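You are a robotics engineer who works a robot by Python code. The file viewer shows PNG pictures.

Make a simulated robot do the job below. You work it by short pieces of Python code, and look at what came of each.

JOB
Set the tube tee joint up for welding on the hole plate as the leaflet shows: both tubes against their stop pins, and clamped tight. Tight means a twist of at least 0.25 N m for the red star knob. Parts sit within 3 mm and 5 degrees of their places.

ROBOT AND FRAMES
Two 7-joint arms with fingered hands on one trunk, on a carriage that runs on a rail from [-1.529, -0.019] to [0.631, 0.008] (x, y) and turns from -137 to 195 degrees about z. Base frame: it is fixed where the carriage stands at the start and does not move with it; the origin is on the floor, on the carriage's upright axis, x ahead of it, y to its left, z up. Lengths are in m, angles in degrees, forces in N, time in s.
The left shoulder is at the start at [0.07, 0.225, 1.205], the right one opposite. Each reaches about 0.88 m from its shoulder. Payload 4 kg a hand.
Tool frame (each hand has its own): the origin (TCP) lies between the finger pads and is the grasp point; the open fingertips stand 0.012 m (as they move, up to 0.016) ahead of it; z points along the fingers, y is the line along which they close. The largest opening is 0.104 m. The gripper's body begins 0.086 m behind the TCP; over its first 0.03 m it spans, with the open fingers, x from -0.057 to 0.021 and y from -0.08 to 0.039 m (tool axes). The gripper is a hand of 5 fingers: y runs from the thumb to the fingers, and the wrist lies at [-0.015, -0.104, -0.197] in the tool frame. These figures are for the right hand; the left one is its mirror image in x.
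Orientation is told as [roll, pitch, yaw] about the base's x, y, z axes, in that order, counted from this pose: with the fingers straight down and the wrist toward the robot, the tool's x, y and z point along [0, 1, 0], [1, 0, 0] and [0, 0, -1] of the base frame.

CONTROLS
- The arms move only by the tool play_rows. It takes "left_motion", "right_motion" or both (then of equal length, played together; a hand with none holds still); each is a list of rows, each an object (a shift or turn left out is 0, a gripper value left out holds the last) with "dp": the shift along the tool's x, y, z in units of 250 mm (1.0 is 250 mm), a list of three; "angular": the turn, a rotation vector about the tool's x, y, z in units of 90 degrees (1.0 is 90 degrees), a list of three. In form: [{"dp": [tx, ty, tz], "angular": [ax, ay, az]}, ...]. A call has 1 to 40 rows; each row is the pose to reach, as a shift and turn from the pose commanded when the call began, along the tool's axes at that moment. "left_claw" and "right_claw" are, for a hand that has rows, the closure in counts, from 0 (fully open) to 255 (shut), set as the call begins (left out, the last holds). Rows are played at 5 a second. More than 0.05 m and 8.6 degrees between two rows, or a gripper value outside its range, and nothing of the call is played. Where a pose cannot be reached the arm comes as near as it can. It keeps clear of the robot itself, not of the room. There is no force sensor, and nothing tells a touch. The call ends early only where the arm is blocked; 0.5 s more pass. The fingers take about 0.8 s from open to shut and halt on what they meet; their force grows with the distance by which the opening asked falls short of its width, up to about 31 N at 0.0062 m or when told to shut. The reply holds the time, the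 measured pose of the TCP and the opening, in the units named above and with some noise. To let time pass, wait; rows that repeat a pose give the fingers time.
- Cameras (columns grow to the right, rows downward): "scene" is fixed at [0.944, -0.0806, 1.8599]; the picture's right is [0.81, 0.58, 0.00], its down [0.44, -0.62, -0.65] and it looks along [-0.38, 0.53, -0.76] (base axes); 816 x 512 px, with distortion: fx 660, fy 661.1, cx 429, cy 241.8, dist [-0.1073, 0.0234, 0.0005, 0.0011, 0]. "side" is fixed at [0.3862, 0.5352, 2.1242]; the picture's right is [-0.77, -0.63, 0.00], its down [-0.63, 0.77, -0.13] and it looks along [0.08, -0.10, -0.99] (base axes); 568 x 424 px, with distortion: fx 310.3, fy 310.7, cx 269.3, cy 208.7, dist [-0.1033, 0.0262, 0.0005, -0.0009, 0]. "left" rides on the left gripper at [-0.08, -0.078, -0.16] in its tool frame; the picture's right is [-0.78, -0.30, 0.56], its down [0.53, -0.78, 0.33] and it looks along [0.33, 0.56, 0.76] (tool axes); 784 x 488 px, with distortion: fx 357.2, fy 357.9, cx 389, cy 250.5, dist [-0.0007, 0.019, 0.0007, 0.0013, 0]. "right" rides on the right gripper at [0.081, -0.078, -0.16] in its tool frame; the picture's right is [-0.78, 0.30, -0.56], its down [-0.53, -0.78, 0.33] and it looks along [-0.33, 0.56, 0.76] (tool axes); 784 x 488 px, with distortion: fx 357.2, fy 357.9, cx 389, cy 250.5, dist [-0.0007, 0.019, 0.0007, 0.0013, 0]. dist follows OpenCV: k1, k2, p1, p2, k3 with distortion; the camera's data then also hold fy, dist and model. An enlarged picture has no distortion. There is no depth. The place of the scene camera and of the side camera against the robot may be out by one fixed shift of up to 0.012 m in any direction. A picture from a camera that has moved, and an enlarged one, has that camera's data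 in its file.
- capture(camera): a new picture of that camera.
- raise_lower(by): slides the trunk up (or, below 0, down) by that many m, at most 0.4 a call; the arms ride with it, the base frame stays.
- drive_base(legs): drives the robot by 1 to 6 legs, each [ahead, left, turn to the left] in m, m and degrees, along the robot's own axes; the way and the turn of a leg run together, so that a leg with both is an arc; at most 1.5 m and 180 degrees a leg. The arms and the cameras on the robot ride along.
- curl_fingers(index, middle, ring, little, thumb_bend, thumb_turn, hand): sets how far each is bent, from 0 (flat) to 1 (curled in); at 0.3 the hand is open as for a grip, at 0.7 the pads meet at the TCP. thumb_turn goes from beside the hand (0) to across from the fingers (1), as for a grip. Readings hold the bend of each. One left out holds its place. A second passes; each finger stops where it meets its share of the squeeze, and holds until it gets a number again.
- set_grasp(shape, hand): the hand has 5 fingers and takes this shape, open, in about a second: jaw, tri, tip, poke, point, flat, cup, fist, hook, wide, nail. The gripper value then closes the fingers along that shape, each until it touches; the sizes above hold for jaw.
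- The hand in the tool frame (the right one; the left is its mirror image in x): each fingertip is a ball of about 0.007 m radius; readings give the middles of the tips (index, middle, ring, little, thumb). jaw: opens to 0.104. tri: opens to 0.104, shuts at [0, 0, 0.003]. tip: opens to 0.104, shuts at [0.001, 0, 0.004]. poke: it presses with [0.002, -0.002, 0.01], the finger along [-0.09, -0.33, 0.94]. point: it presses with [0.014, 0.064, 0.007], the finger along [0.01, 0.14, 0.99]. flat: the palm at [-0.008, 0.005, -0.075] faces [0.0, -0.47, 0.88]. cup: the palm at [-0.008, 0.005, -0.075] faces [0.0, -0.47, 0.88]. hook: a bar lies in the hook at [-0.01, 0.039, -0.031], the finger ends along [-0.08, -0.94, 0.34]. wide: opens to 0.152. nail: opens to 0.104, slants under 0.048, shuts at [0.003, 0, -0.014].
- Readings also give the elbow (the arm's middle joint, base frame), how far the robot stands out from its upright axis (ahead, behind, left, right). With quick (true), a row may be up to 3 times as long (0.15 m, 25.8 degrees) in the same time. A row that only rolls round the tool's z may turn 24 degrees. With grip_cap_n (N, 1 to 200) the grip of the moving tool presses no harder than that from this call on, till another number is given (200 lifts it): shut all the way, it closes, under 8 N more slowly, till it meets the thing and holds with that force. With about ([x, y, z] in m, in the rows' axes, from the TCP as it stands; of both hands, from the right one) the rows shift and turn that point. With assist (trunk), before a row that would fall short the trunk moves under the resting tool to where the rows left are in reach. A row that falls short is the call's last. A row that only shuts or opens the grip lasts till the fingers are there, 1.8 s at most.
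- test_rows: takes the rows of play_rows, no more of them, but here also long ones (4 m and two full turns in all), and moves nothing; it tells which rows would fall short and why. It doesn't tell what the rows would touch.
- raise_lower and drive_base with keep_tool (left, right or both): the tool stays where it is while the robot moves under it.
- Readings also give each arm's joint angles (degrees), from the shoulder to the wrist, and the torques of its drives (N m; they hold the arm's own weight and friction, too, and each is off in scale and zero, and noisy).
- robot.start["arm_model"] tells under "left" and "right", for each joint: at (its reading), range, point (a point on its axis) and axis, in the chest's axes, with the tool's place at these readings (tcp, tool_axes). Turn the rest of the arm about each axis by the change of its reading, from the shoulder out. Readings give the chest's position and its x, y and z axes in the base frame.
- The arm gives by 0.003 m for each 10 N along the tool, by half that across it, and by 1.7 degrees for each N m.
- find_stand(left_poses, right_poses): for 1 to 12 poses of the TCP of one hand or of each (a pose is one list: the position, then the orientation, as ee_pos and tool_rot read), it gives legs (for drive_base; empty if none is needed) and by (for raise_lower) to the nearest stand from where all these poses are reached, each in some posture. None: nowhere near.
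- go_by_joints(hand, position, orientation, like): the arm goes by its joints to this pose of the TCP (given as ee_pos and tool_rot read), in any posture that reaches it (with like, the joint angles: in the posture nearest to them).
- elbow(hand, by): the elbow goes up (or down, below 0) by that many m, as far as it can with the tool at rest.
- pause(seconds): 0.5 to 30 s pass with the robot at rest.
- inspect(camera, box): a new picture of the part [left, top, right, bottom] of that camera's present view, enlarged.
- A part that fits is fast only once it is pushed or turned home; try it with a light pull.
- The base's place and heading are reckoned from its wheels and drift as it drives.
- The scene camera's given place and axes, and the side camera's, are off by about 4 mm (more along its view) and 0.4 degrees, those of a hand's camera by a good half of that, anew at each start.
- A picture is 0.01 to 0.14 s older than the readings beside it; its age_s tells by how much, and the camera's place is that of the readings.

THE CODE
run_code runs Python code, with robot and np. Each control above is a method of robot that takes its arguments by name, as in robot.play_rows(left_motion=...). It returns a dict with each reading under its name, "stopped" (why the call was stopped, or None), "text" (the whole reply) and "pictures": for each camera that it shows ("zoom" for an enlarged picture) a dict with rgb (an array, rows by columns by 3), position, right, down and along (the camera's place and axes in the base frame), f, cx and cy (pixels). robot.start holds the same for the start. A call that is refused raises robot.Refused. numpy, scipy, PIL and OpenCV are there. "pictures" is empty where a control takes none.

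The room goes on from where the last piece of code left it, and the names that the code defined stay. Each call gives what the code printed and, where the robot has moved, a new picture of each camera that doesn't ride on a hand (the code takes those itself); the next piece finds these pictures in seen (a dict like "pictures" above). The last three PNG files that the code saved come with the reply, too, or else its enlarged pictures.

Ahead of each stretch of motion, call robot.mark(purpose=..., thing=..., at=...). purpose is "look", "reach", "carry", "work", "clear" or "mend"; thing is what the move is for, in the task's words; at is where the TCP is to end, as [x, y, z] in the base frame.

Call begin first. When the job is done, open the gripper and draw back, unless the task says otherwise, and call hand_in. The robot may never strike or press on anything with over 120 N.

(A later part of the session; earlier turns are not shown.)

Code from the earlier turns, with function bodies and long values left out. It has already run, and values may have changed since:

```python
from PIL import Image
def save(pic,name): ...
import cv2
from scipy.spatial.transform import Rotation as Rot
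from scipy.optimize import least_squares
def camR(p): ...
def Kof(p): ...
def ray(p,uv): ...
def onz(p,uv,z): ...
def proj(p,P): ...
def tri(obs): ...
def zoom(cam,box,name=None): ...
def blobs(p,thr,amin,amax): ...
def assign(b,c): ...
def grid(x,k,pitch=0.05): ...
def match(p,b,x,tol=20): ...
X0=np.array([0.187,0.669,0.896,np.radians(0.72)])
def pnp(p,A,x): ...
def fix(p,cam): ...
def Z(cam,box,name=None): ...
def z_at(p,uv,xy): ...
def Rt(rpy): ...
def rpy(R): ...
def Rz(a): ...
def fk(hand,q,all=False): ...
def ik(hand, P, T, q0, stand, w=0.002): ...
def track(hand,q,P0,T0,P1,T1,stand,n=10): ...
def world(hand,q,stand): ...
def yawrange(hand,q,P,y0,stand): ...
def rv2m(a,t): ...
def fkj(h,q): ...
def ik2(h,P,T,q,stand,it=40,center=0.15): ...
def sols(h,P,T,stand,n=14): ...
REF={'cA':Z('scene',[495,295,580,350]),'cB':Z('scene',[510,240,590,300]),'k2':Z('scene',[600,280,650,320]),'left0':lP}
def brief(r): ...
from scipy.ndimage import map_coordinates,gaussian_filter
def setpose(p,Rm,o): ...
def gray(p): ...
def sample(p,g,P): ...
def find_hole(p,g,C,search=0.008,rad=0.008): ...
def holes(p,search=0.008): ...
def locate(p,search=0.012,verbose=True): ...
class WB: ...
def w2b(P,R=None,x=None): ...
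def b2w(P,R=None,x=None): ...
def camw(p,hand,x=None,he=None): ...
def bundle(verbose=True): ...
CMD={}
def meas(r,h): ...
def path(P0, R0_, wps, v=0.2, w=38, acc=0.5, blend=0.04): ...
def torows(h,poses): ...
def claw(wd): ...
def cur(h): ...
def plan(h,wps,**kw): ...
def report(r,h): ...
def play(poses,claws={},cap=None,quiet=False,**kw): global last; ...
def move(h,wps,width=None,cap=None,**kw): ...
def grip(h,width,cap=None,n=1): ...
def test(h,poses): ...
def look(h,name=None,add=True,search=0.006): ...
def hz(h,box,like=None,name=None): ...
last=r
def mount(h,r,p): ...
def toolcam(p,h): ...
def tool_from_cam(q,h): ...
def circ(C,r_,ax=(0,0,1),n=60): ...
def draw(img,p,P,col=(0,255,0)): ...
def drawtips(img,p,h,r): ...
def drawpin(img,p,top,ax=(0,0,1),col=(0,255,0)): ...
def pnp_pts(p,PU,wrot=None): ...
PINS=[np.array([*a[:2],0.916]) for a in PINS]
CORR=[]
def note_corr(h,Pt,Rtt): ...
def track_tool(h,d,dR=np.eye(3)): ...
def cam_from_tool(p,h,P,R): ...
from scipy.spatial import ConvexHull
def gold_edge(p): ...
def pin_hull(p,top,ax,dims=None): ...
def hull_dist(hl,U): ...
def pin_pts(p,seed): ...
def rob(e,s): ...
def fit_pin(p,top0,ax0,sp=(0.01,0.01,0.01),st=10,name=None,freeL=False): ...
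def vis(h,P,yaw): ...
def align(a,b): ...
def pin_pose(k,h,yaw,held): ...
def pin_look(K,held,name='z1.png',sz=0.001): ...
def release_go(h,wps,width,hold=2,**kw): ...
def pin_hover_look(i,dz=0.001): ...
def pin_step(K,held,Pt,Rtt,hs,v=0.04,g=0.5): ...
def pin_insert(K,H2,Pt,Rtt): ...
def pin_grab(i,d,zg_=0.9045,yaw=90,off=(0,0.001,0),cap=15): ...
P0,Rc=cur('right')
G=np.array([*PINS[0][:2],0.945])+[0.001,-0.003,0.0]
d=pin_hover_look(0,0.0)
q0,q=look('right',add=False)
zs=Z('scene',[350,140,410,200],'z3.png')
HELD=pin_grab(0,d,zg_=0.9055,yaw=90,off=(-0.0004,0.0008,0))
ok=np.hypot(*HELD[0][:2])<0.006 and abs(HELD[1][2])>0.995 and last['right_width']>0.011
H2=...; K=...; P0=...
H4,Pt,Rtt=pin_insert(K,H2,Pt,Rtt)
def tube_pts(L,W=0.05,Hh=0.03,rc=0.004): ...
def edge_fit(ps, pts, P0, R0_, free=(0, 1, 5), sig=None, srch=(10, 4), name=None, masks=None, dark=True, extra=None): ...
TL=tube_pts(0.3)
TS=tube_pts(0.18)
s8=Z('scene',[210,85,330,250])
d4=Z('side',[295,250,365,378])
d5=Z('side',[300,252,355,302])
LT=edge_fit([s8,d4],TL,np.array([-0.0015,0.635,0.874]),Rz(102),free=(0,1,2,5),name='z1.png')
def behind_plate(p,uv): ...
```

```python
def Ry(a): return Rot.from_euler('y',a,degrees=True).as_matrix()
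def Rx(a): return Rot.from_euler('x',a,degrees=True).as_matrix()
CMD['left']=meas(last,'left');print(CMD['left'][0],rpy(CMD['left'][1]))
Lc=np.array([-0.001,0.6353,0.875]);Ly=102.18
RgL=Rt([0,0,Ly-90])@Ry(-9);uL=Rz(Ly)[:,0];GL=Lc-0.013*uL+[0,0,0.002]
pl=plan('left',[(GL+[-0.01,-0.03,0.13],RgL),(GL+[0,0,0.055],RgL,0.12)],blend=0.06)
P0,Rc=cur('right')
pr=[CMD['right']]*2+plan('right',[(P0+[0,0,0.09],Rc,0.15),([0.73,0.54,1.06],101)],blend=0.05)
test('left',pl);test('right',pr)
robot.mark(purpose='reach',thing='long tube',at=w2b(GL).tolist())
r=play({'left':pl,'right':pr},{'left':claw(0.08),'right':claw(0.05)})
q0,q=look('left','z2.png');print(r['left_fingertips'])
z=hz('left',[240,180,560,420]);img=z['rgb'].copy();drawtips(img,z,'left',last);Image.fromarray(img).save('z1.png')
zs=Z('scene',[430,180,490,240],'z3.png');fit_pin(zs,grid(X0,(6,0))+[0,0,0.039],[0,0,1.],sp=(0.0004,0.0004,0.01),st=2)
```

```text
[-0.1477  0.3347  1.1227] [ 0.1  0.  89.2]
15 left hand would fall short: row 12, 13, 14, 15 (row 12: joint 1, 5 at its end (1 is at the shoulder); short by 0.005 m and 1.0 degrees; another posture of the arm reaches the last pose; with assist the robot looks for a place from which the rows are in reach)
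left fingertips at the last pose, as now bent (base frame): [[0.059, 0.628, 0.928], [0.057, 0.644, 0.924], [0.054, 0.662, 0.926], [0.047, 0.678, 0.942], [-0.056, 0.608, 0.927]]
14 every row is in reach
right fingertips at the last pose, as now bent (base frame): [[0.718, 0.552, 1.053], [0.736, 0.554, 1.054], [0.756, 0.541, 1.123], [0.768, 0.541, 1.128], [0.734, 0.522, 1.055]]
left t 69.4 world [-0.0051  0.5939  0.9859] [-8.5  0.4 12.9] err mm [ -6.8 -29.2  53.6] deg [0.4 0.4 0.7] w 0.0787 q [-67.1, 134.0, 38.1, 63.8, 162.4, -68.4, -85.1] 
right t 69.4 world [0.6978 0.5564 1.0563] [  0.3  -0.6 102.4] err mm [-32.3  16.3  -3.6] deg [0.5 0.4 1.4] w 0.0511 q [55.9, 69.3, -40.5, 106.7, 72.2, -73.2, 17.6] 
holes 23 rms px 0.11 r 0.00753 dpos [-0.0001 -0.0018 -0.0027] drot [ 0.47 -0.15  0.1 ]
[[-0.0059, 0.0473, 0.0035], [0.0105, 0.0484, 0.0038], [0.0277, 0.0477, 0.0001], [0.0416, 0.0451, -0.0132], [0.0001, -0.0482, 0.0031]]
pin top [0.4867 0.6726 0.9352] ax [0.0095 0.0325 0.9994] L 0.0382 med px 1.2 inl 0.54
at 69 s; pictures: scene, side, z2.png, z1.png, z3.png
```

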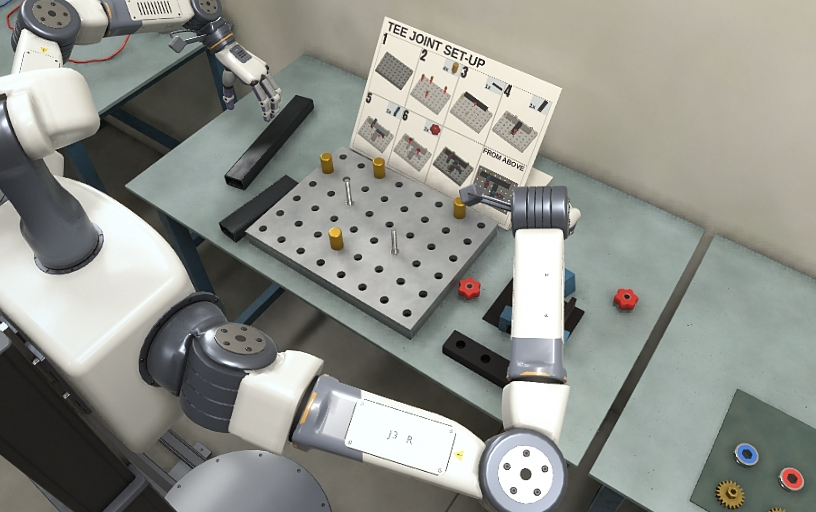

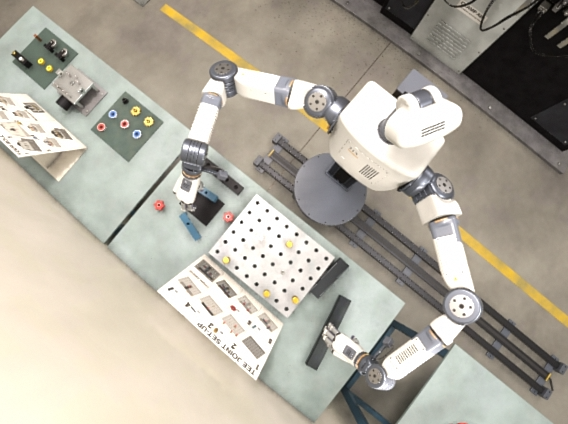

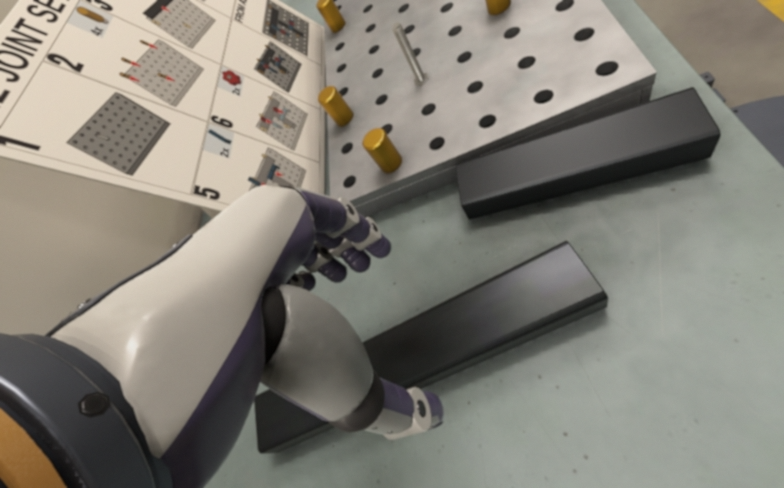

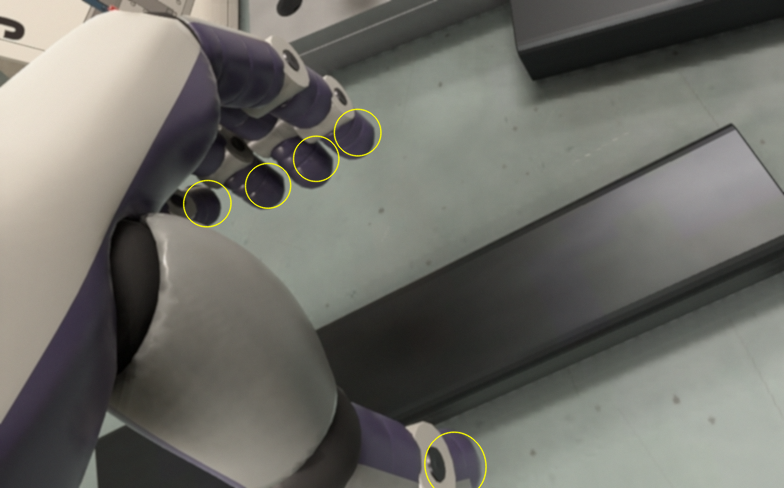

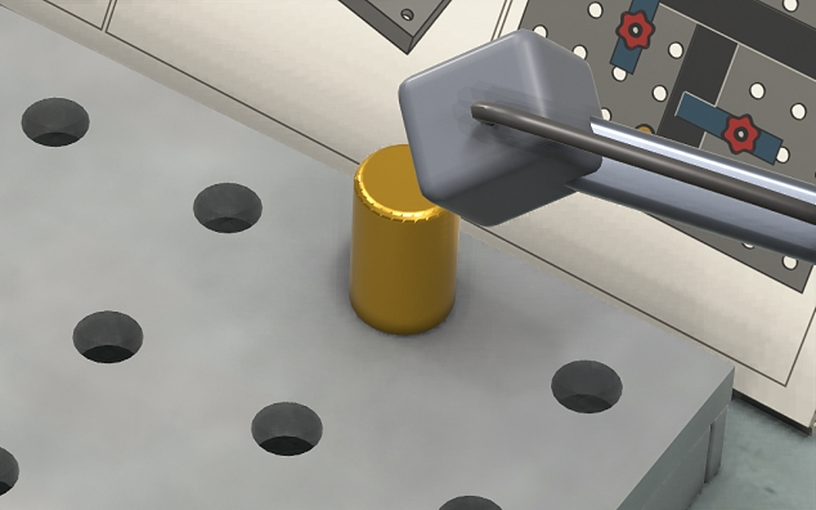

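```python
print(last['text'][:700])
for h in('left','right'):CMD[h]=meas(last,h)
stand=(0.331,0.005,89.2,1.2048)
qL=np.array(last['left_joint angles'])
def sweep(h,q0_,q1_,n=11):
    for s in np.linspace(0,1,n):
        p,t,J,Pp=fkj(h,q0_+(q1_-q0_)*s);Rb=Rz(stand[2]);o=np.array([stand[0],stand[1],stand[3]])
        print(round(s,1),'tcp',(Rb@p+o).round(3),'elbow',(Rb@Pp[3]+o).round(2),'wrist',(Rb@Pp[5]+o).round(2))
Pb,Rb_=w2b(GL+[0,0,0.10],RgL)
S=sols('left',Pb,Rb_,stand,20)
for q,el in S:print(q.round(),el)
q1=ik2('left',Pb,Rb_,[70,45,-65,55,100,-75,-85],stand,center=0.0)[0];print(q1);sweep('left',qL,q1)
```

```text
t: 69.4
left_ee_pos: [-0.0055, 0.5929, 0.9833]
left_tool_rot: [-8.1, 0.2, 13.1]
left_width: 0.0787
left_shape: jaw
left_bend: [0.39, 0.39, 0.39, 0.42, 0.4, 0.99]
left_fingertips: [[-0.0059, 0.0473, 0.0035], [0.0105, 0.0484, 0.0038], [0.0277, 0.0477, 0.0001], [0.0416, 0.0451, -0.0132], [0.0001, -0.0482, 0.0031]]
left_joint angles: [-67.1, 134.0, 38.1, 63.8, 162.4, -68.4, -85.1]
left_joint torques: [17.24, 4.19, 5.61, -3.06, 0.69, 0.12, 0.12]
left_elbow: [-0.1257, 0.3146, 1.2866]
left hand out of reach, approached as far as the arm can: row 12 (row 12: joint 1, 5 at its end (1 is at the shoulder); short by 0.004 m and 0.0 degrees)
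right_ee_pos: [0.6975, 0.5576, 1.054]
right_tool_rot: [0.2, -1.
[100.  -1. 120.  54.  90. 100.  58.] [0.0986 0.4151 1.2535]
[ 73.  46. -62.  54. 109. -90. -67.] [-0.1214  0.3228  1.1419]
[ 85.  48. -88.  54. -54.  83. 109.] [-0.1293  0.3226  1.1848]
[  98.   -2.  115.   54.  -85. -103. -122.] [0.1042 0.4166 1.2426]
[ 73.5365  45.9619 -62.6486  54.1833 109.4307 -90.2171 -67.3908]
0.0 tcp [-0.006  0.596  0.982] elbow [-0.13  0.31  1.29] wrist [-0.12  0.61  1.18]
0.1 tcp [-0.126  0.575  1.036] elbow [-0.16  0.26  1.31] wrist [-0.22  0.56  1.24]
0.2 tcp [-0.222  0.529  1.063] elbow [-0.19  0.2   1.31] wrist [-0.3   0.49  1.27]
0.3 tcp [-0.284  0.476  1.056] elbow [-0.22  0.14  1.29] wrist [-0.37  0.43  1.26]
0.4 tcp [-0.311  0.436  1.022] elbow [-0.23  0.11  1.25] wrist [-0.4   0.38  1.22]
0.5 tcp [-0.302  0.422  0.973] elbow [-0.23  0.1   1.2 ] wrist [-0.41  0.37  1.16]
0.6 tcp [-0.264  0.436  0.928] elbow [-0.23  0.12  1.15] wrist [-0.39  0.39  1.1 ]
0.7 tcp [-0.205  0.474  0.9  ] elbow [-0.21  0.16  1.12] wrist [-0.35  0.44  1.07]
0.8 tcp [-0.135  0.524  0.898] elbow [-0.19  0.21  1.1 ] wrist [-0.28  0.51  1.07]
0.9 tcp [-0.063  0.576  0.924] elbow [-0.16  0.27  1.11] wrist [-0.2   0.59  1.1 ]
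1.0 tcp [0.001 0.622 0.975] elbow [-0.12  0.32  1.14] wrist [-0.11  0.64  1.17]
at 69 s; pictures: none, as the robot has not moved
```

```python
_play=play
def play(poses,claws={},cap=None,quiet=False,check=True,**kw):
    if check:
        for h,p in poses.items():
            if len(p)>1:
                t=robot.test_rows(**{h+'_motion':torows(h,p)})['text']
                if 'every row is in reach' not in t: raise RuntimeError('NOT PLAYED: '+t[:400])
    r=_play(poses,claws,cap,quiet,**kw)
    if 'out of reach' in r['text']:
        print([l for l in r['text'].split('\n') if 'out of reach' in l])
        for h in poses:CMD[h]=meas(r,h)
        raise RuntimeError('fell short')
    return r
def gbj(h,Pw,Rw,like):
    global last
    Pb,Rb_=w2b(Pw,Rw);r=robot.go_by_joints(hand=h,position=Pb.tolist(),orientation=rpy(Rb_).tolist(),like=[float(a) for a in like]);last=r;CMD[h]=(Pb,Rb_);report(r,h);return r
robot.mark(purpose='mend',thing='long tube',at=w2b(GL+[0,0,0.11]).tolist())
try:
    r=gbj('left',GL+[0,0,0.11],RgL,[70,45,-58,54,106,-90,-67])
except robot.Refused as e:print('refused',e)
```

```text
left t 74.8 world [0.0016 0.6236 0.9867] [-8.8 -0.1 12.2] err mm [-0.1  1.  -0.3] deg [ 0.2 -0.  -0. ] w 0.0787 q [70.5, 44.1, -52.8, 54.2, 102.8, -94.4, -65.9]
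at 75 s; pictures: scene, side
```

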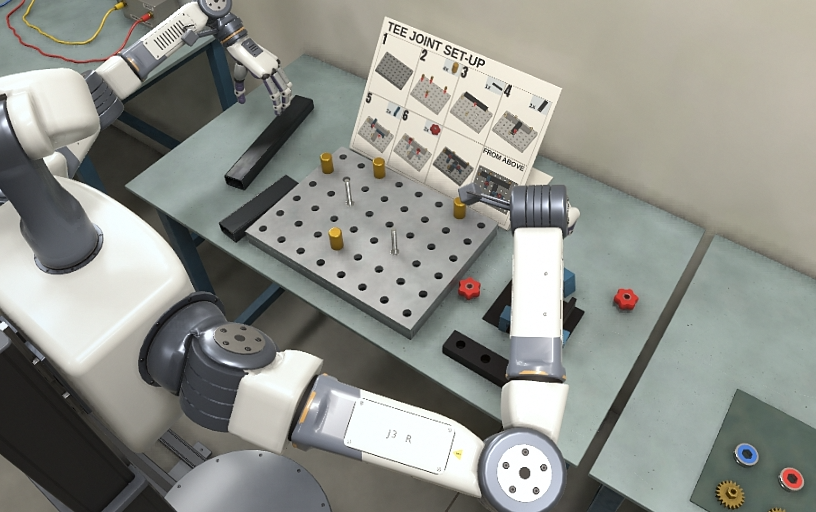

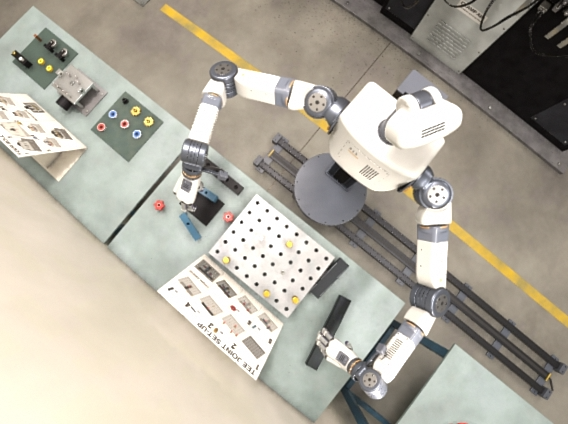

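```python
WB.he['left']=np.array([0.0007,-0.0004,0,0,0,0])
q0,q=look('left','z2.png');Pt,Rtt=tool_from_cam(q,'left');dL=note_corr('left',Pt,Rtt)
polyL=np.array([[395,255],[370,205],[305,188],[265,183],[190,236],[50,330],[0,334],[0,488],[200,488],[240,430],[262,385],[345,432],[400,442],[448,425],[440,385],[380,375],[345,310],[350,285]],np.float32)
def handmask(h,margin=8):
    pl=polyL if h=='left' else np.c_[778-polyL[:,0],polyL[:,1]].astype(np.float32)
    def m(p,uv):
        n=(np.array(uv)-[p['cx'],p['cy']])/p['f']*357.2+[389,250.5]
        return cv2.pointPolygonTest(pl,(float(n[0]),float(n[1])),True)>-margin
    return m
s8=Z('scene',[210,85,330,250])
edge_fit([q],TL,np.array([*LT[0][:2],0.875]),LT[1],masks=[handmask('left')],name='z1.png',srch=(5,3));
z=Z('side',[305,305,365,375]);img=z['rgb'].copy()
for f in last['left_fingertips']:draw(img,z,circ(Pt+Rtt@np.array(f),0.007),(255,0,0))
Image.fromarray(img).save('z2.png')
z=Z('scene',[220,55,320,135]);img=z['rgb'].copy()
for f in last['left_fingertips']:draw(img,z,circ(Pt+Rtt@np.array(f),0.007,z['along']),(255,0,0))
Image.fromarray(img).save('z3.png');zf=z;PtF,RtF=Pt,Rtt
```

```text
holes 20 rms px 0.04 r 0.00755 dpos [-0.0028  0.0001 -0.002 ] drot [ 0.58 -0.31  0.18]
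corr mm [ 1.1 -1.2  1.9] deg [-0.95  0.25 -0.04]
fit [-0.0011  0.6348  0.875 ] [  0.     0.   102.16] [(59, np.float64(0.15))]
at 75 s; pictures: z1.png, z2.png, z3.png
```

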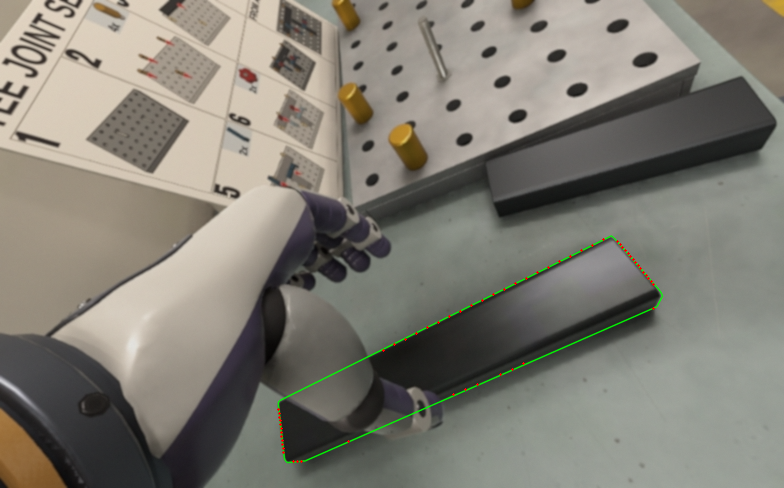

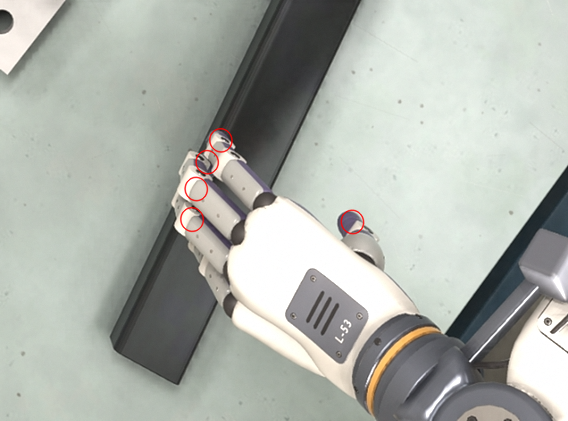

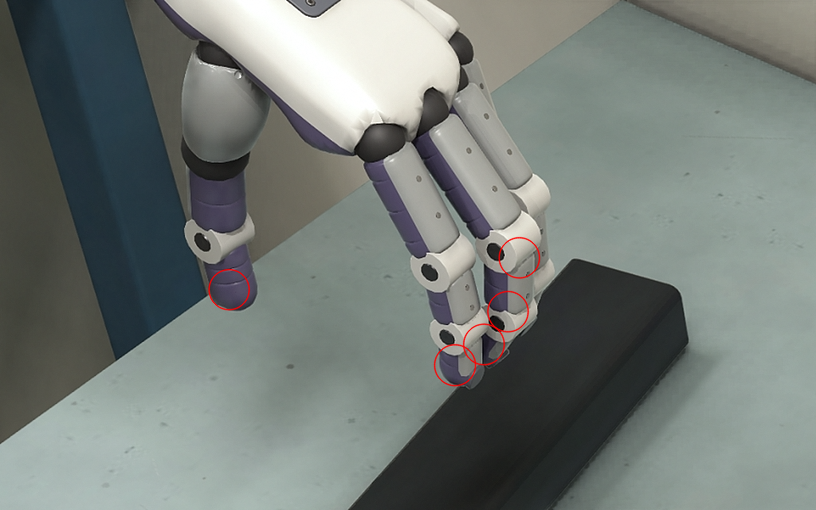

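```python
robot.mark(purpose='reach',thing='long tube',at=w2b(GL).tolist())
GL=np.array([-0.001,0.635,0.875])-0.013*uL+[0,0,0.0025]
r=move('left',[(GL+dL+[0,0,0.03],RgL,0.15),(GL+dL,RgL,0.07)],width=0.07,blend=0.015)
r=grip('left',0.0,cap=200);print(r['left_fingertips'],r['left_joint torques']);tq0=np.array(r['left_joint torques'])
q0,q=look('left','z2.png')
z=Z('scene',[210,65,330,195],'z1.png')
```

```text
left t 76.8 world [0.0014 0.6218 0.8783] [-8.8 -0.2 12.2] err mm [-1.5  0.7 -1.1] deg [ 0.2 -0.1 -0. ] w 0.0715 q [61.8, 41.2, -54.1, 48.3, 101.9, -86.3, -75.2] 
left t 78.7 world [0.0017 0.6215 0.878 ] [-8.8 -0.3 11.9] err mm [-1.2  0.4 -1.4] deg [ 0.2 -0.2 -0.3] w 0.0403 q [61.9, 41.1, -54.1, 48.2, 101.9, -86.5, -75.4] 
[[-0.0043, 0.0281, 0.0037], [0.0109, 0.029, 0.0039], [0.0277, 0.0279, -0.0008], [0.0418, 0.0379, -0.0107], [-0.0004, -0.0299, 0.0029]] [18.6, 5.5, 5.61, 2.06, 0.6, 0.25, 0.13]
too few holes 3
at 79 s; pictures: scene, side, z2.png, z1.png
```

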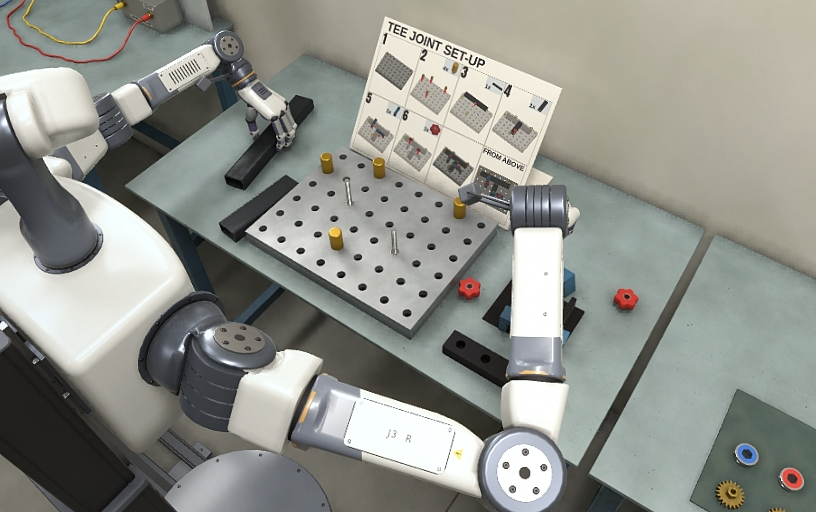

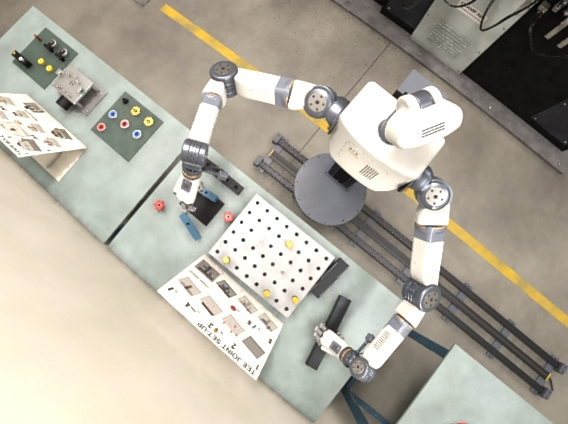

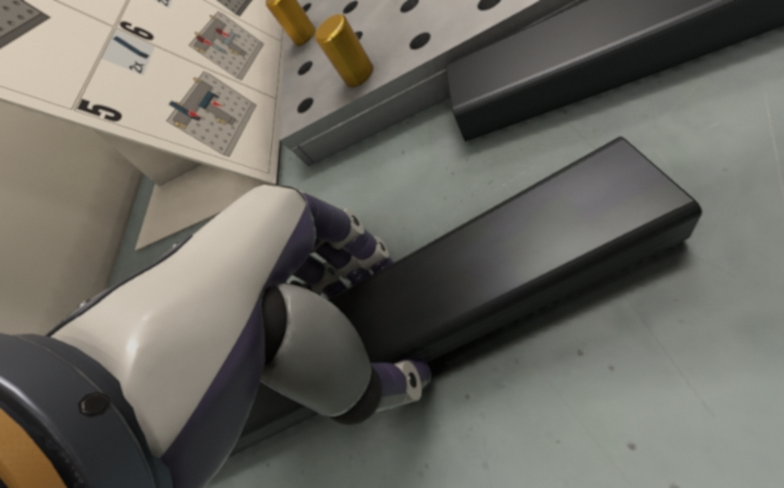

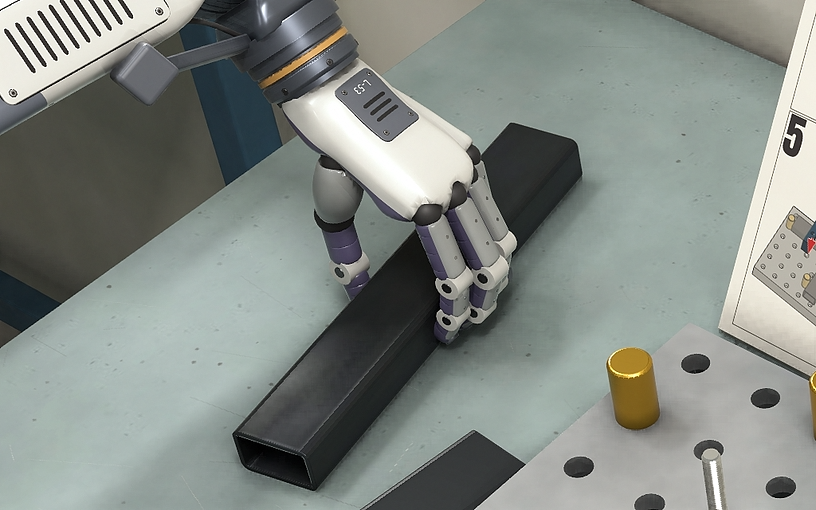

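```python
def near_hand(h,rad=0.05):
    P,R=cur(h);pts=np.array([[x,y,z_] for x in((-0.025,0.058) if h=='left' else (-0.058,0.025)) for y,z_ in((-0.045,0.012),(0.045,0.012),(0.07,-0.04),(0.05,-0.10),(-0.06,-0.08),(-0.14,-0.2),(-0.06,-0.24))])
    W=P+pts@R.T
    def m(p,uv):
        hl=ConvexHull(proj(p,W));return hull_dist(hl,np.array([uv]))[0]<3
    return m
zs=Z('scene',[210,85,330,195]);zd=Z('side',[295,285,365,378])
LT=edge_fit([zs,zd],TL,LT[0],LT[1],masks=[near_hand('left')]*2,srch=(8,3))
P,R=cur('left');Pt,Rtt=P-dL-[0.001,0,0.001],CORR[-1][4].T@R
tcam=toolcam(robot.capture(camera='left')['pictures']['left'],'left')
TUBE=(Rtt.T@(LT[0]-Pt),Rtt.T@LT[1]);print(TUBE)
robot.mark(purpose='carry',thing='long tube',at=w2b([0.363,0.634,0.913]).tolist())
r=move('left',[(P+[0,0,0.02],R,0.06),(P+[0.005,-0.003,0.125],R,0.15)],blend=0.01);print(r['left_fingertips'],np.array(r['left_joint torques'])-tq0)
q0,q=look('left','z2.png');Pt,Rtt=tool_from_cam(q,'left');dL=note_corr('left',Pt,Rtt)
zs=Z('scene',[200,30,330,170]);zd=Z('side',[295,290,375,395])
LT=edge_fit([q,zs,zd],TL,Pt+Rtt@TUBE[0],Rtt@TUBE[1],free=range(6),masks=[handmask('left'),near_hand('left'),near_hand('left')],srch=(14,6,3),name='z1.png')
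print('in tool',Rtt.T@(LT[0]-Pt))
```

```text
fit [-0.001   0.6353  0.8751] [  0.     0.   102.27] [(75, np.float64(0.38)), (53, np.float64(0.15))]
(array([ 0.0131,  0.0011, -0.0004]), array([[ 0.99  , -0.0021, -0.1413],
       [-0.0011, -0.9999,  0.0077],
       [-0.1413, -0.0076, -0.9899]]))
left t 80.7 world [0.0085 0.6205 1.0029] [-9.1 -0.2 12.2] err mm [ 0.6  2.4 -1.6] deg [-0.1 -0.2 -0. ] w 0.0376 q [71.0, 44.9, -52.0, 57.1, 103.1, -95.4, -63.0] 
[[-0.0043, 0.0281, 0.0037], [0.0121, 0.0279, 0.0042], [0.028, 0.0279, 0.0003], [0.0418, 0.0379, -0.0107], [-0.0011, -0.0311, 0.0032]] [ 4.89 -1.9   3.54  1.52  1.21  0.13 -0.03]
holes 23 rms px 0.05 r 0.00752 dpos [-0.0031 -0.0007 -0.0035] drot [ 0.53 -0.21  0.23]
corr mm [ 1.9 -1.7  2.8] deg [-0.66  0.37 -0.04]
fit [0.0024 0.6329 0.9978] [ -1.19   7.62 104.35] [(60, np.float64(0.81)), (59, np.float64(0.5)), (54, np.float64(0.61))]
in tool [ 0.0141 -0.0007  0.0018]
at 81 s; pictures: scene, side, z2.png, z1.png
```

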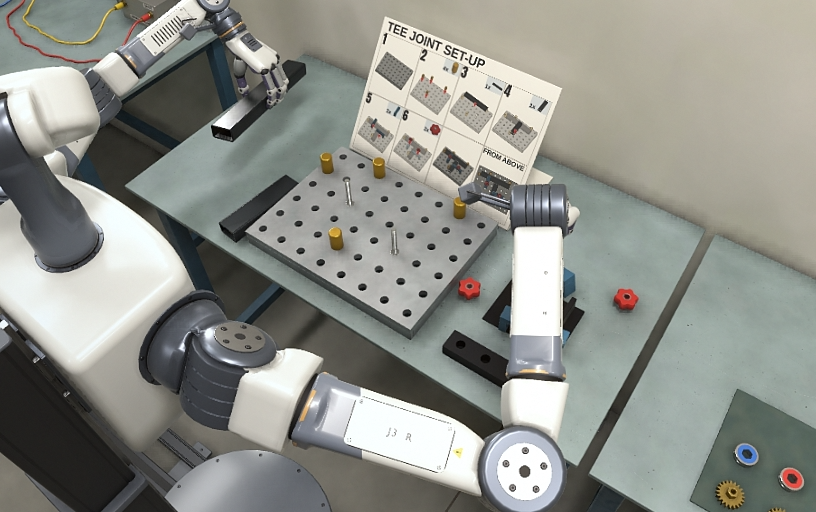

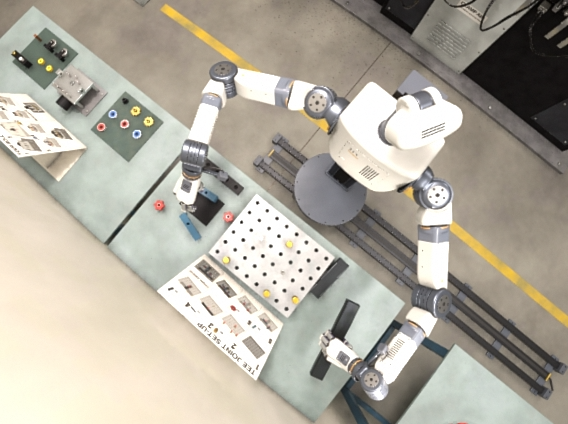

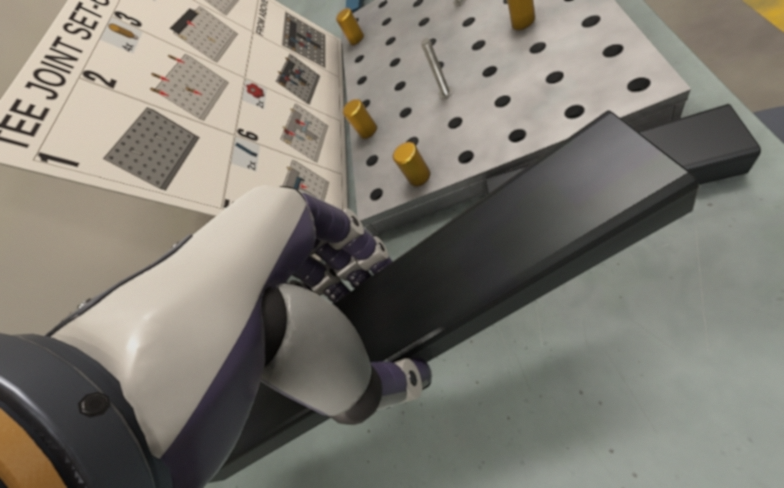

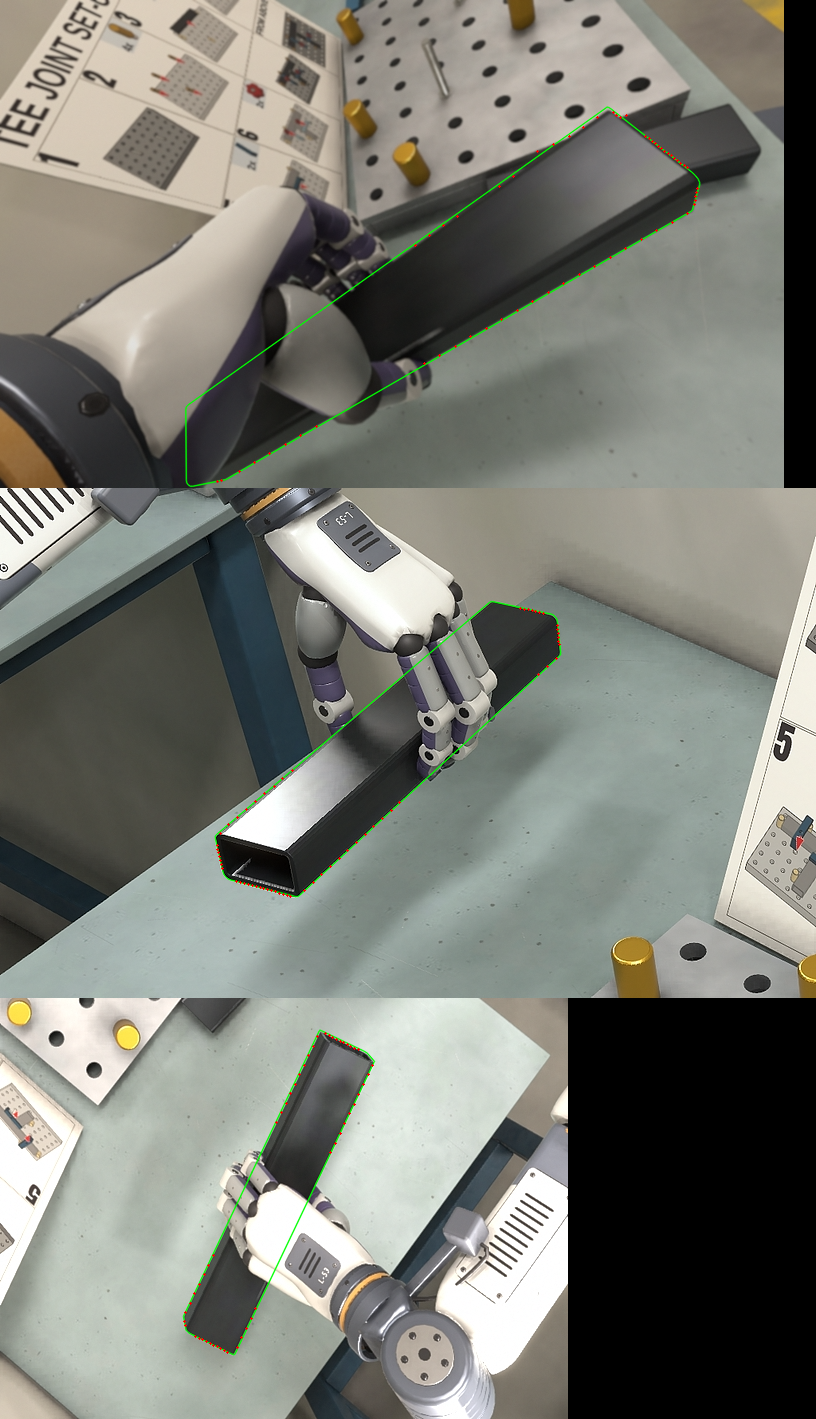

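```python
TUBE=(Rtt.T@(LT[0]-Pt),Rtt.T@LT[1]);dRL=CORR[-1][4]
def obj_tool(Po,Ro,held,d=np.zeros(3),dR=np.eye(3)):
    R=Ro@held[1].T;return Po-R@held[0]+d,dR@R
LF=grid(X0,(3.25,0.75))+[0,0,0.015];RLF=Rz(180.72)
w=[obj_tool(np.array([0.02,0.62,1.02]),Rz(112),TUBE,dL,dRL),obj_tool(np.array([0.16,0.60,1.025]),Rz(150),TUBE,dL,dRL),obj_tool(LF+[0.0,-0.012,0.11],RLF,TUBE,dL,dRL),(*obj_tool(LF+[0.007,-0.007,0.06],RLF,TUBE,dL,dRL),0.08)]
r=move('left',w,v=0.16,acc=0.3,w=32,blend=0.06);print(r['left_fingertips'])
q0,q=look('left','z2.png');Pt,Rtt=tool_from_cam(q,'left');dL=note_corr('left',Pt,Rtt)
zs=Z('scene',[300,90,490,230]);zd=Z('side',[205,230,315,330])
LT=edge_fit([q,zs,zd],TL,Pt+Rtt@TUBE[0],Rtt@TUBE[1],free=range(6),masks=[handmask('left'),near_hand('left'),near_hand('left')],srch=(14,6,3),name='z1.png')
print('in tool',Rtt.T@(LT[0]-Pt),'rel',LT[0]-LF)
```

```text
left t 85.1 world [0.3734 0.6248 0.9747] [-0.7  1.9 88.8] err mm [ 0.5 -0.4 -1.1] deg [-0.2 -0.2  0.3] w 0.0368 q [73.0, 11.3, -72.4, 85.5, 38.9, -87.8, 66.6] 
[[-0.0066, 0.0267, 0.0045], [0.0104, 0.0271, 0.0045], [0.0279, 0.0284, 0.0006], [0.0424, 0.0402, -0.0107], [0.0009, -0.0311, 0.0025]]
holes 4 rms px 0.08 r 0.00796 dpos [ 0.0001  0.0054 -0.0024] drot [-0.15  0.05 -0.14]
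corr mm [-0.6 -5.1  4.4] deg [ 0.32 -0.12 -0.07]
fit [0.3586 0.6299 0.968 ] [  0.12   4.   178.17] [(65, np.float64(1.11)), (50, np.float64(0.32)), (61, np.float64(0.45))]
in tool [ 0.0149 -0.0007  0.0033] rel [ 0.0086 -0.0036  0.057 ]
at 85 s; pictures: scene, side, z2.png, z1.png
```

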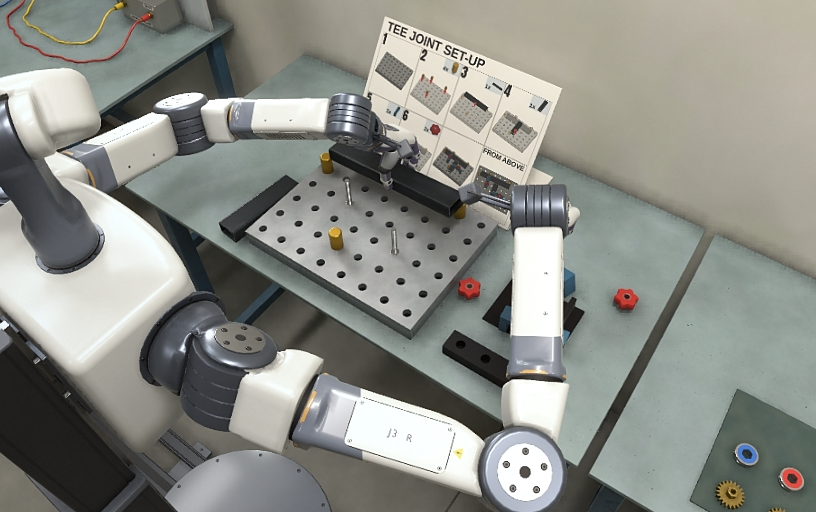

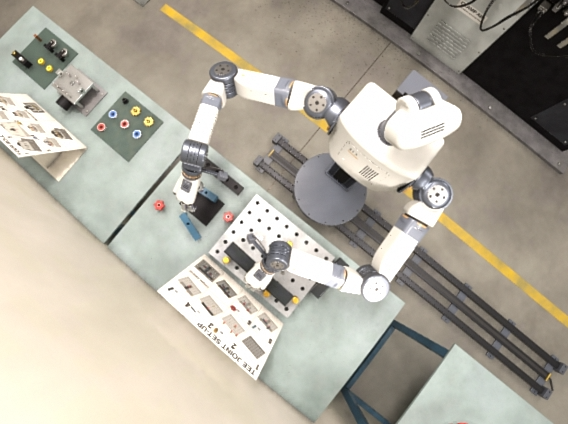

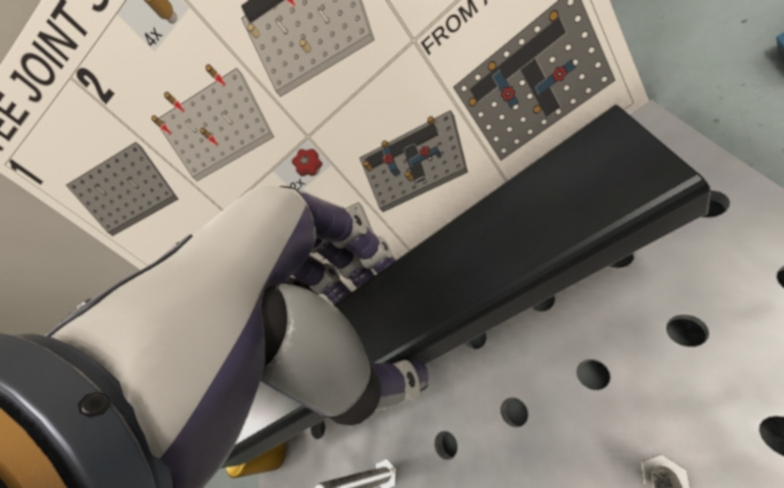

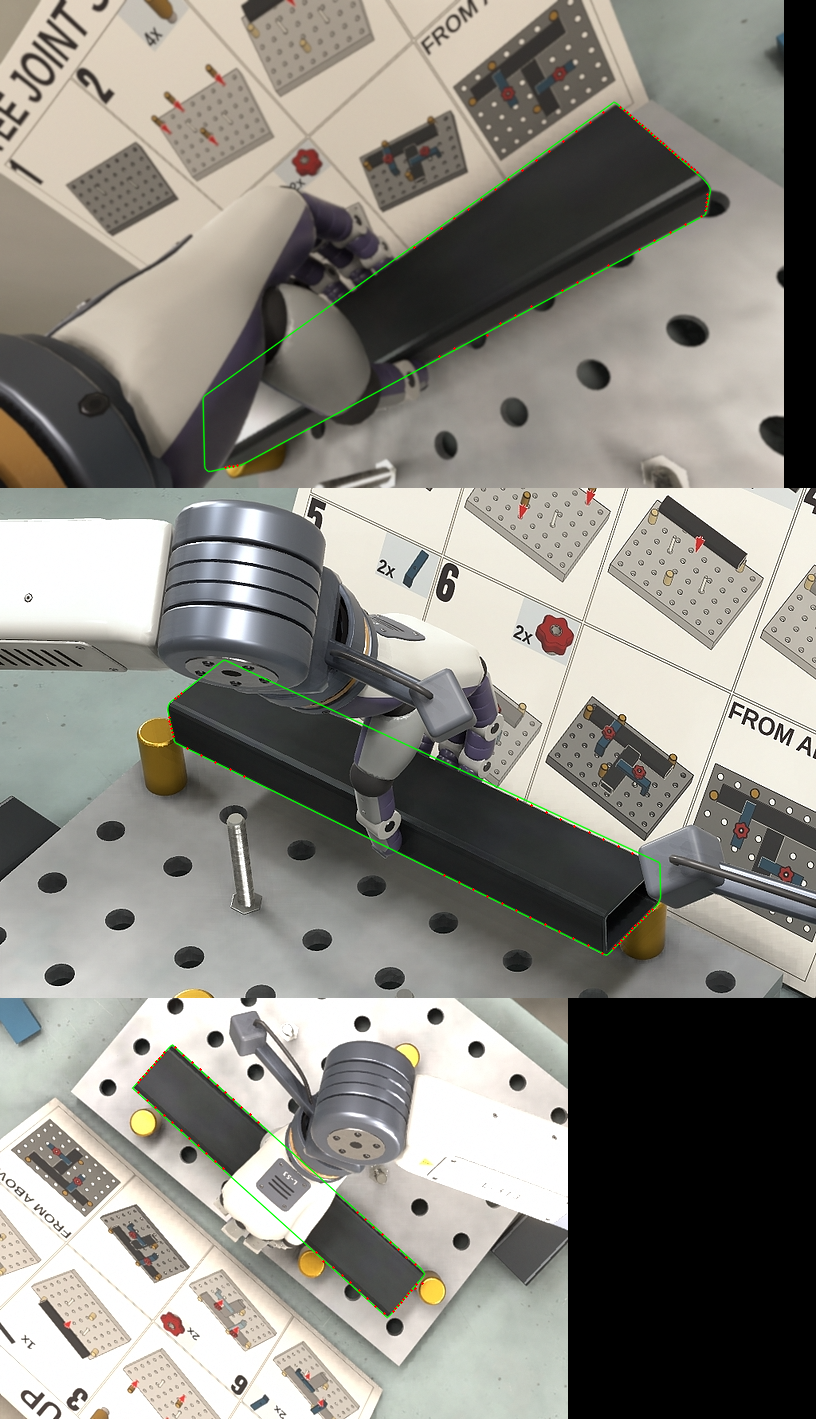

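```python
def obj_wp(h,Pnow,Rnow,Pnew,Rnew):
    P,R=cur(h);dR=Rnew@Rnow.T;return Pnew+dR@(P-Pnow),dR@R
w=[(*obj_wp('left',*LT,LF+[0.007,-0.006,0.04],RLF),0.06),(*obj_wp('left',*LT,LF+[0.006,-0.005,0.0],RLF),0.05)]
r=move('left',w,acc=0.3,blend=0.01);print(r['left_fingertips'],np.array(r['left_joint torques']))
q0,q=look('left','z2.png')
zs=Z('scene',[300,110,490,240]);zd=Z('side',[205,230,315,330])
LT=edge_fit([zs,zd],TL,LF+[0.006,-0.005,0.0],RLF,free=(0,1,2,4,5),masks=[near_hand('left'),near_hand('left')],srch=(8,4,3),name='z1.png')
print('rel',LT[0]-LF)
```

```text
left t 87.7 world [0.3716 0.6236 0.9163] [ 3.7  1.5 91. ] err mm [ 0.6 -0.9 -1.4] deg [ 0.   0.2 -0.2] w 0.0372 q [69.7, 9.2, -77.5, 81.8, 33.7, -86.3, 69.4] 
[[-0.0072, 0.0276, 0.004], [0.0104, 0.0271, 0.0045], [0.0269, 0.0269, 0.0001], [0.0424, 0.0402, -0.0107], [-0.0009, -0.0305, 0.0029]] [23.15 -1.52 10.17  4.15 -1.54  0.49  0.13]
holes 5 rms px 0.15 r 0.00801 dpos [-0.0006  0.0031 -0.0033] drot [ 0.33 -0.01  0.23]
fit [0.3581 0.6278 0.9096] [   0.01    0.25 -177.35] [(61, np.float64(0.66)), (59, np.float64(0.68))]
rel [ 0.0081 -0.0058 -0.0014]
at 88 s; pictures: scene, side, z2.png, z1.png
```

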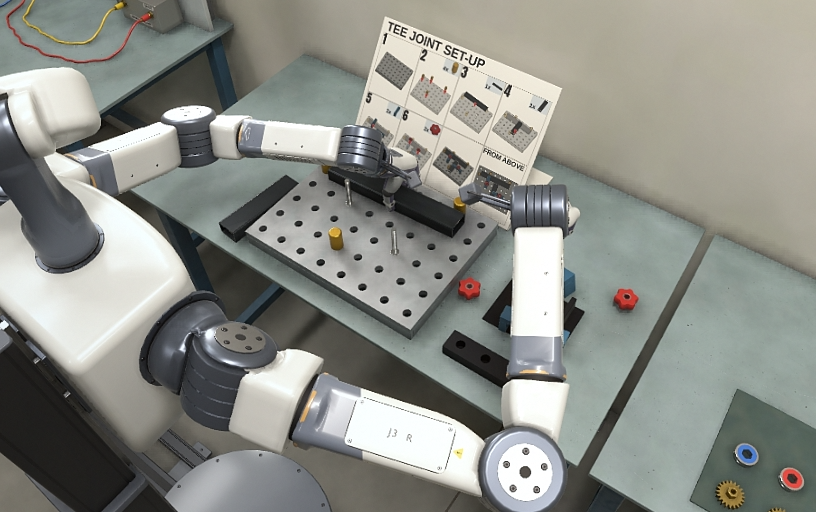

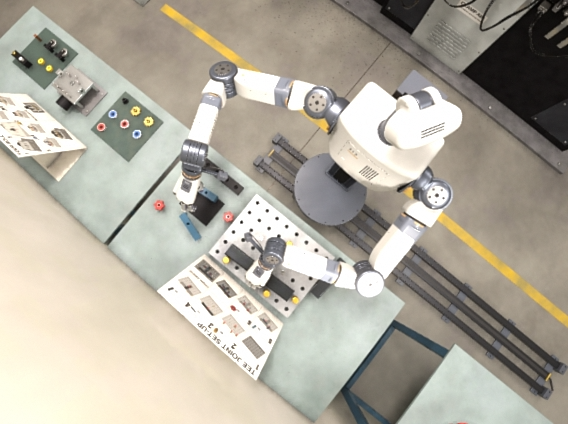

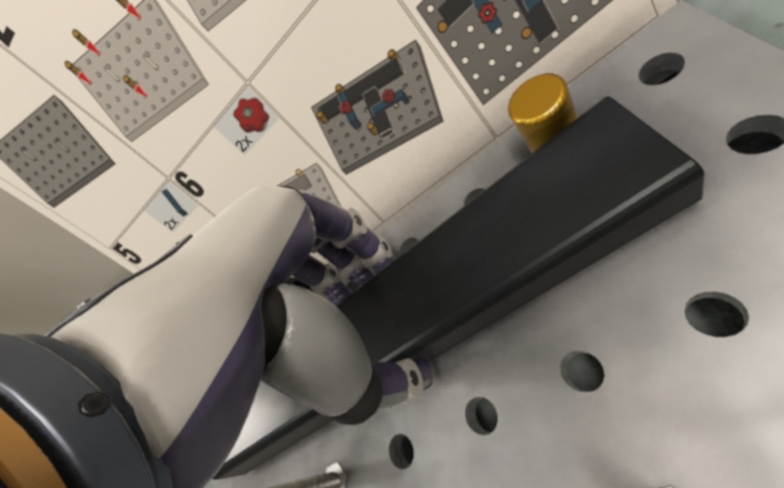

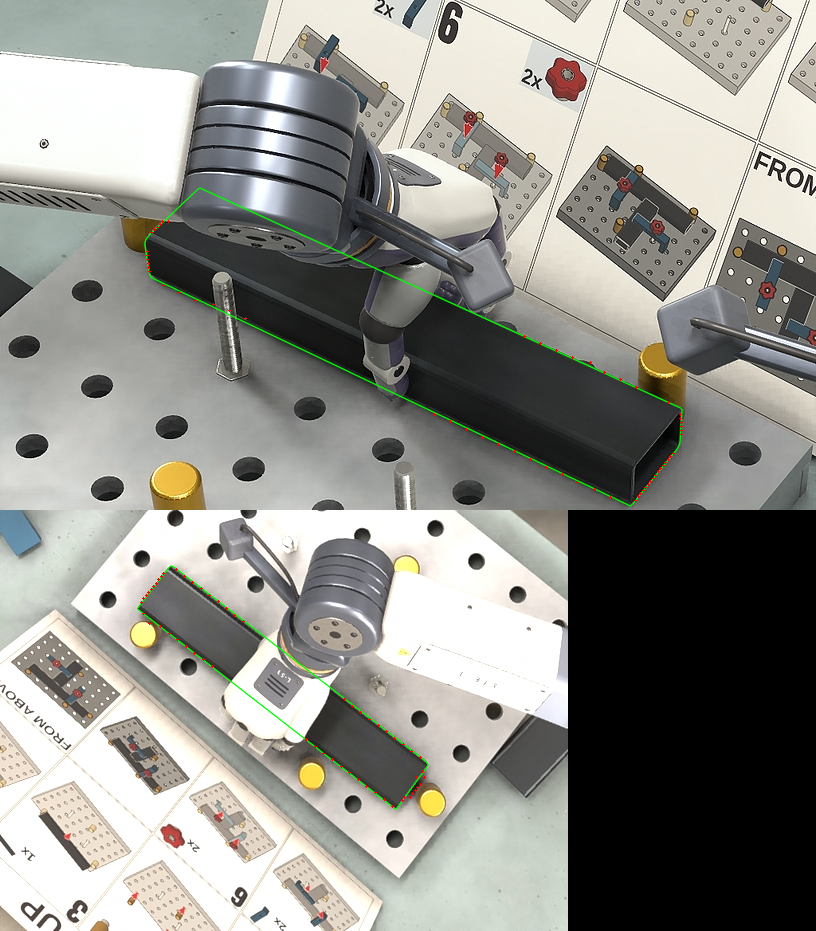

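```python
robot.mark(purpose='work',thing='long tube',at=w2b(cur('left')[0]+[-0.01,0.008,0]).tolist())
LT=(np.array([*LT[0][:2],LF[2]]),Rz(182.65))
w=[(*obj_wp('left',*LT,LF+[0.001,-0.001,0.0],RLF),0.02),(*obj_wp('left',*LT,LF+[-0.002,0.002,0.0],RLF),0.012)]
r=move('left',w,acc=0.2,blend=0.002);print(r['left_fingertips'],np.array(r['left_joint torques']))
q0,q=look('left','z2.png')
zs=Z('scene',[300,110,490,240]);zd=Z('side',[205,230,315,330])
LT=edge_fit([zs,zd],TL,LF,RLF,free=(0,1,2,4,5),masks=[near_hand('left'),near_hand('left')],srch=(6,3),name='z1.png')
print('rel',LT[0]-LF)
Z('side',[250,278,310,318],'z3.png');
```

```text
left t 88.8 world [0.363  0.6305 0.9175] [ 3.2  1.6 89. ] err mm [ 2.3 -1.4 -0.3] deg [-0.1 -0.3 -0.3] w 0.0368 q [69.7, 10.9, -76.9, 82.1, 34.6, -84.3, 66.8] 
[[-0.0072, 0.0276, 0.004], [0.0104, 0.0271, 0.0045], [0.0269, 0.0269, 0.0001], [0.0424, 0.0402, -0.0107], [-0.0009, -0.0305, 0.0029]] [23.92 -0.07 10.57  2.9  -1.79  0.51  0.03]
holes 4 rms px 0.03 r 0.00803 dpos [ 0.0002  0.0042 -0.0023] drot [ 0.31 -0.07  0.11]
fit [0.3484 0.6343 0.9098] [   0.01    0.64 -179.49] [(61, np.float64(1.06)), (59, np.float64(0.92))]
rel [-0.0016  0.0007 -0.0012]
at 89 s; pictures: scene, side, z2.png, z1.png, z3.png
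```

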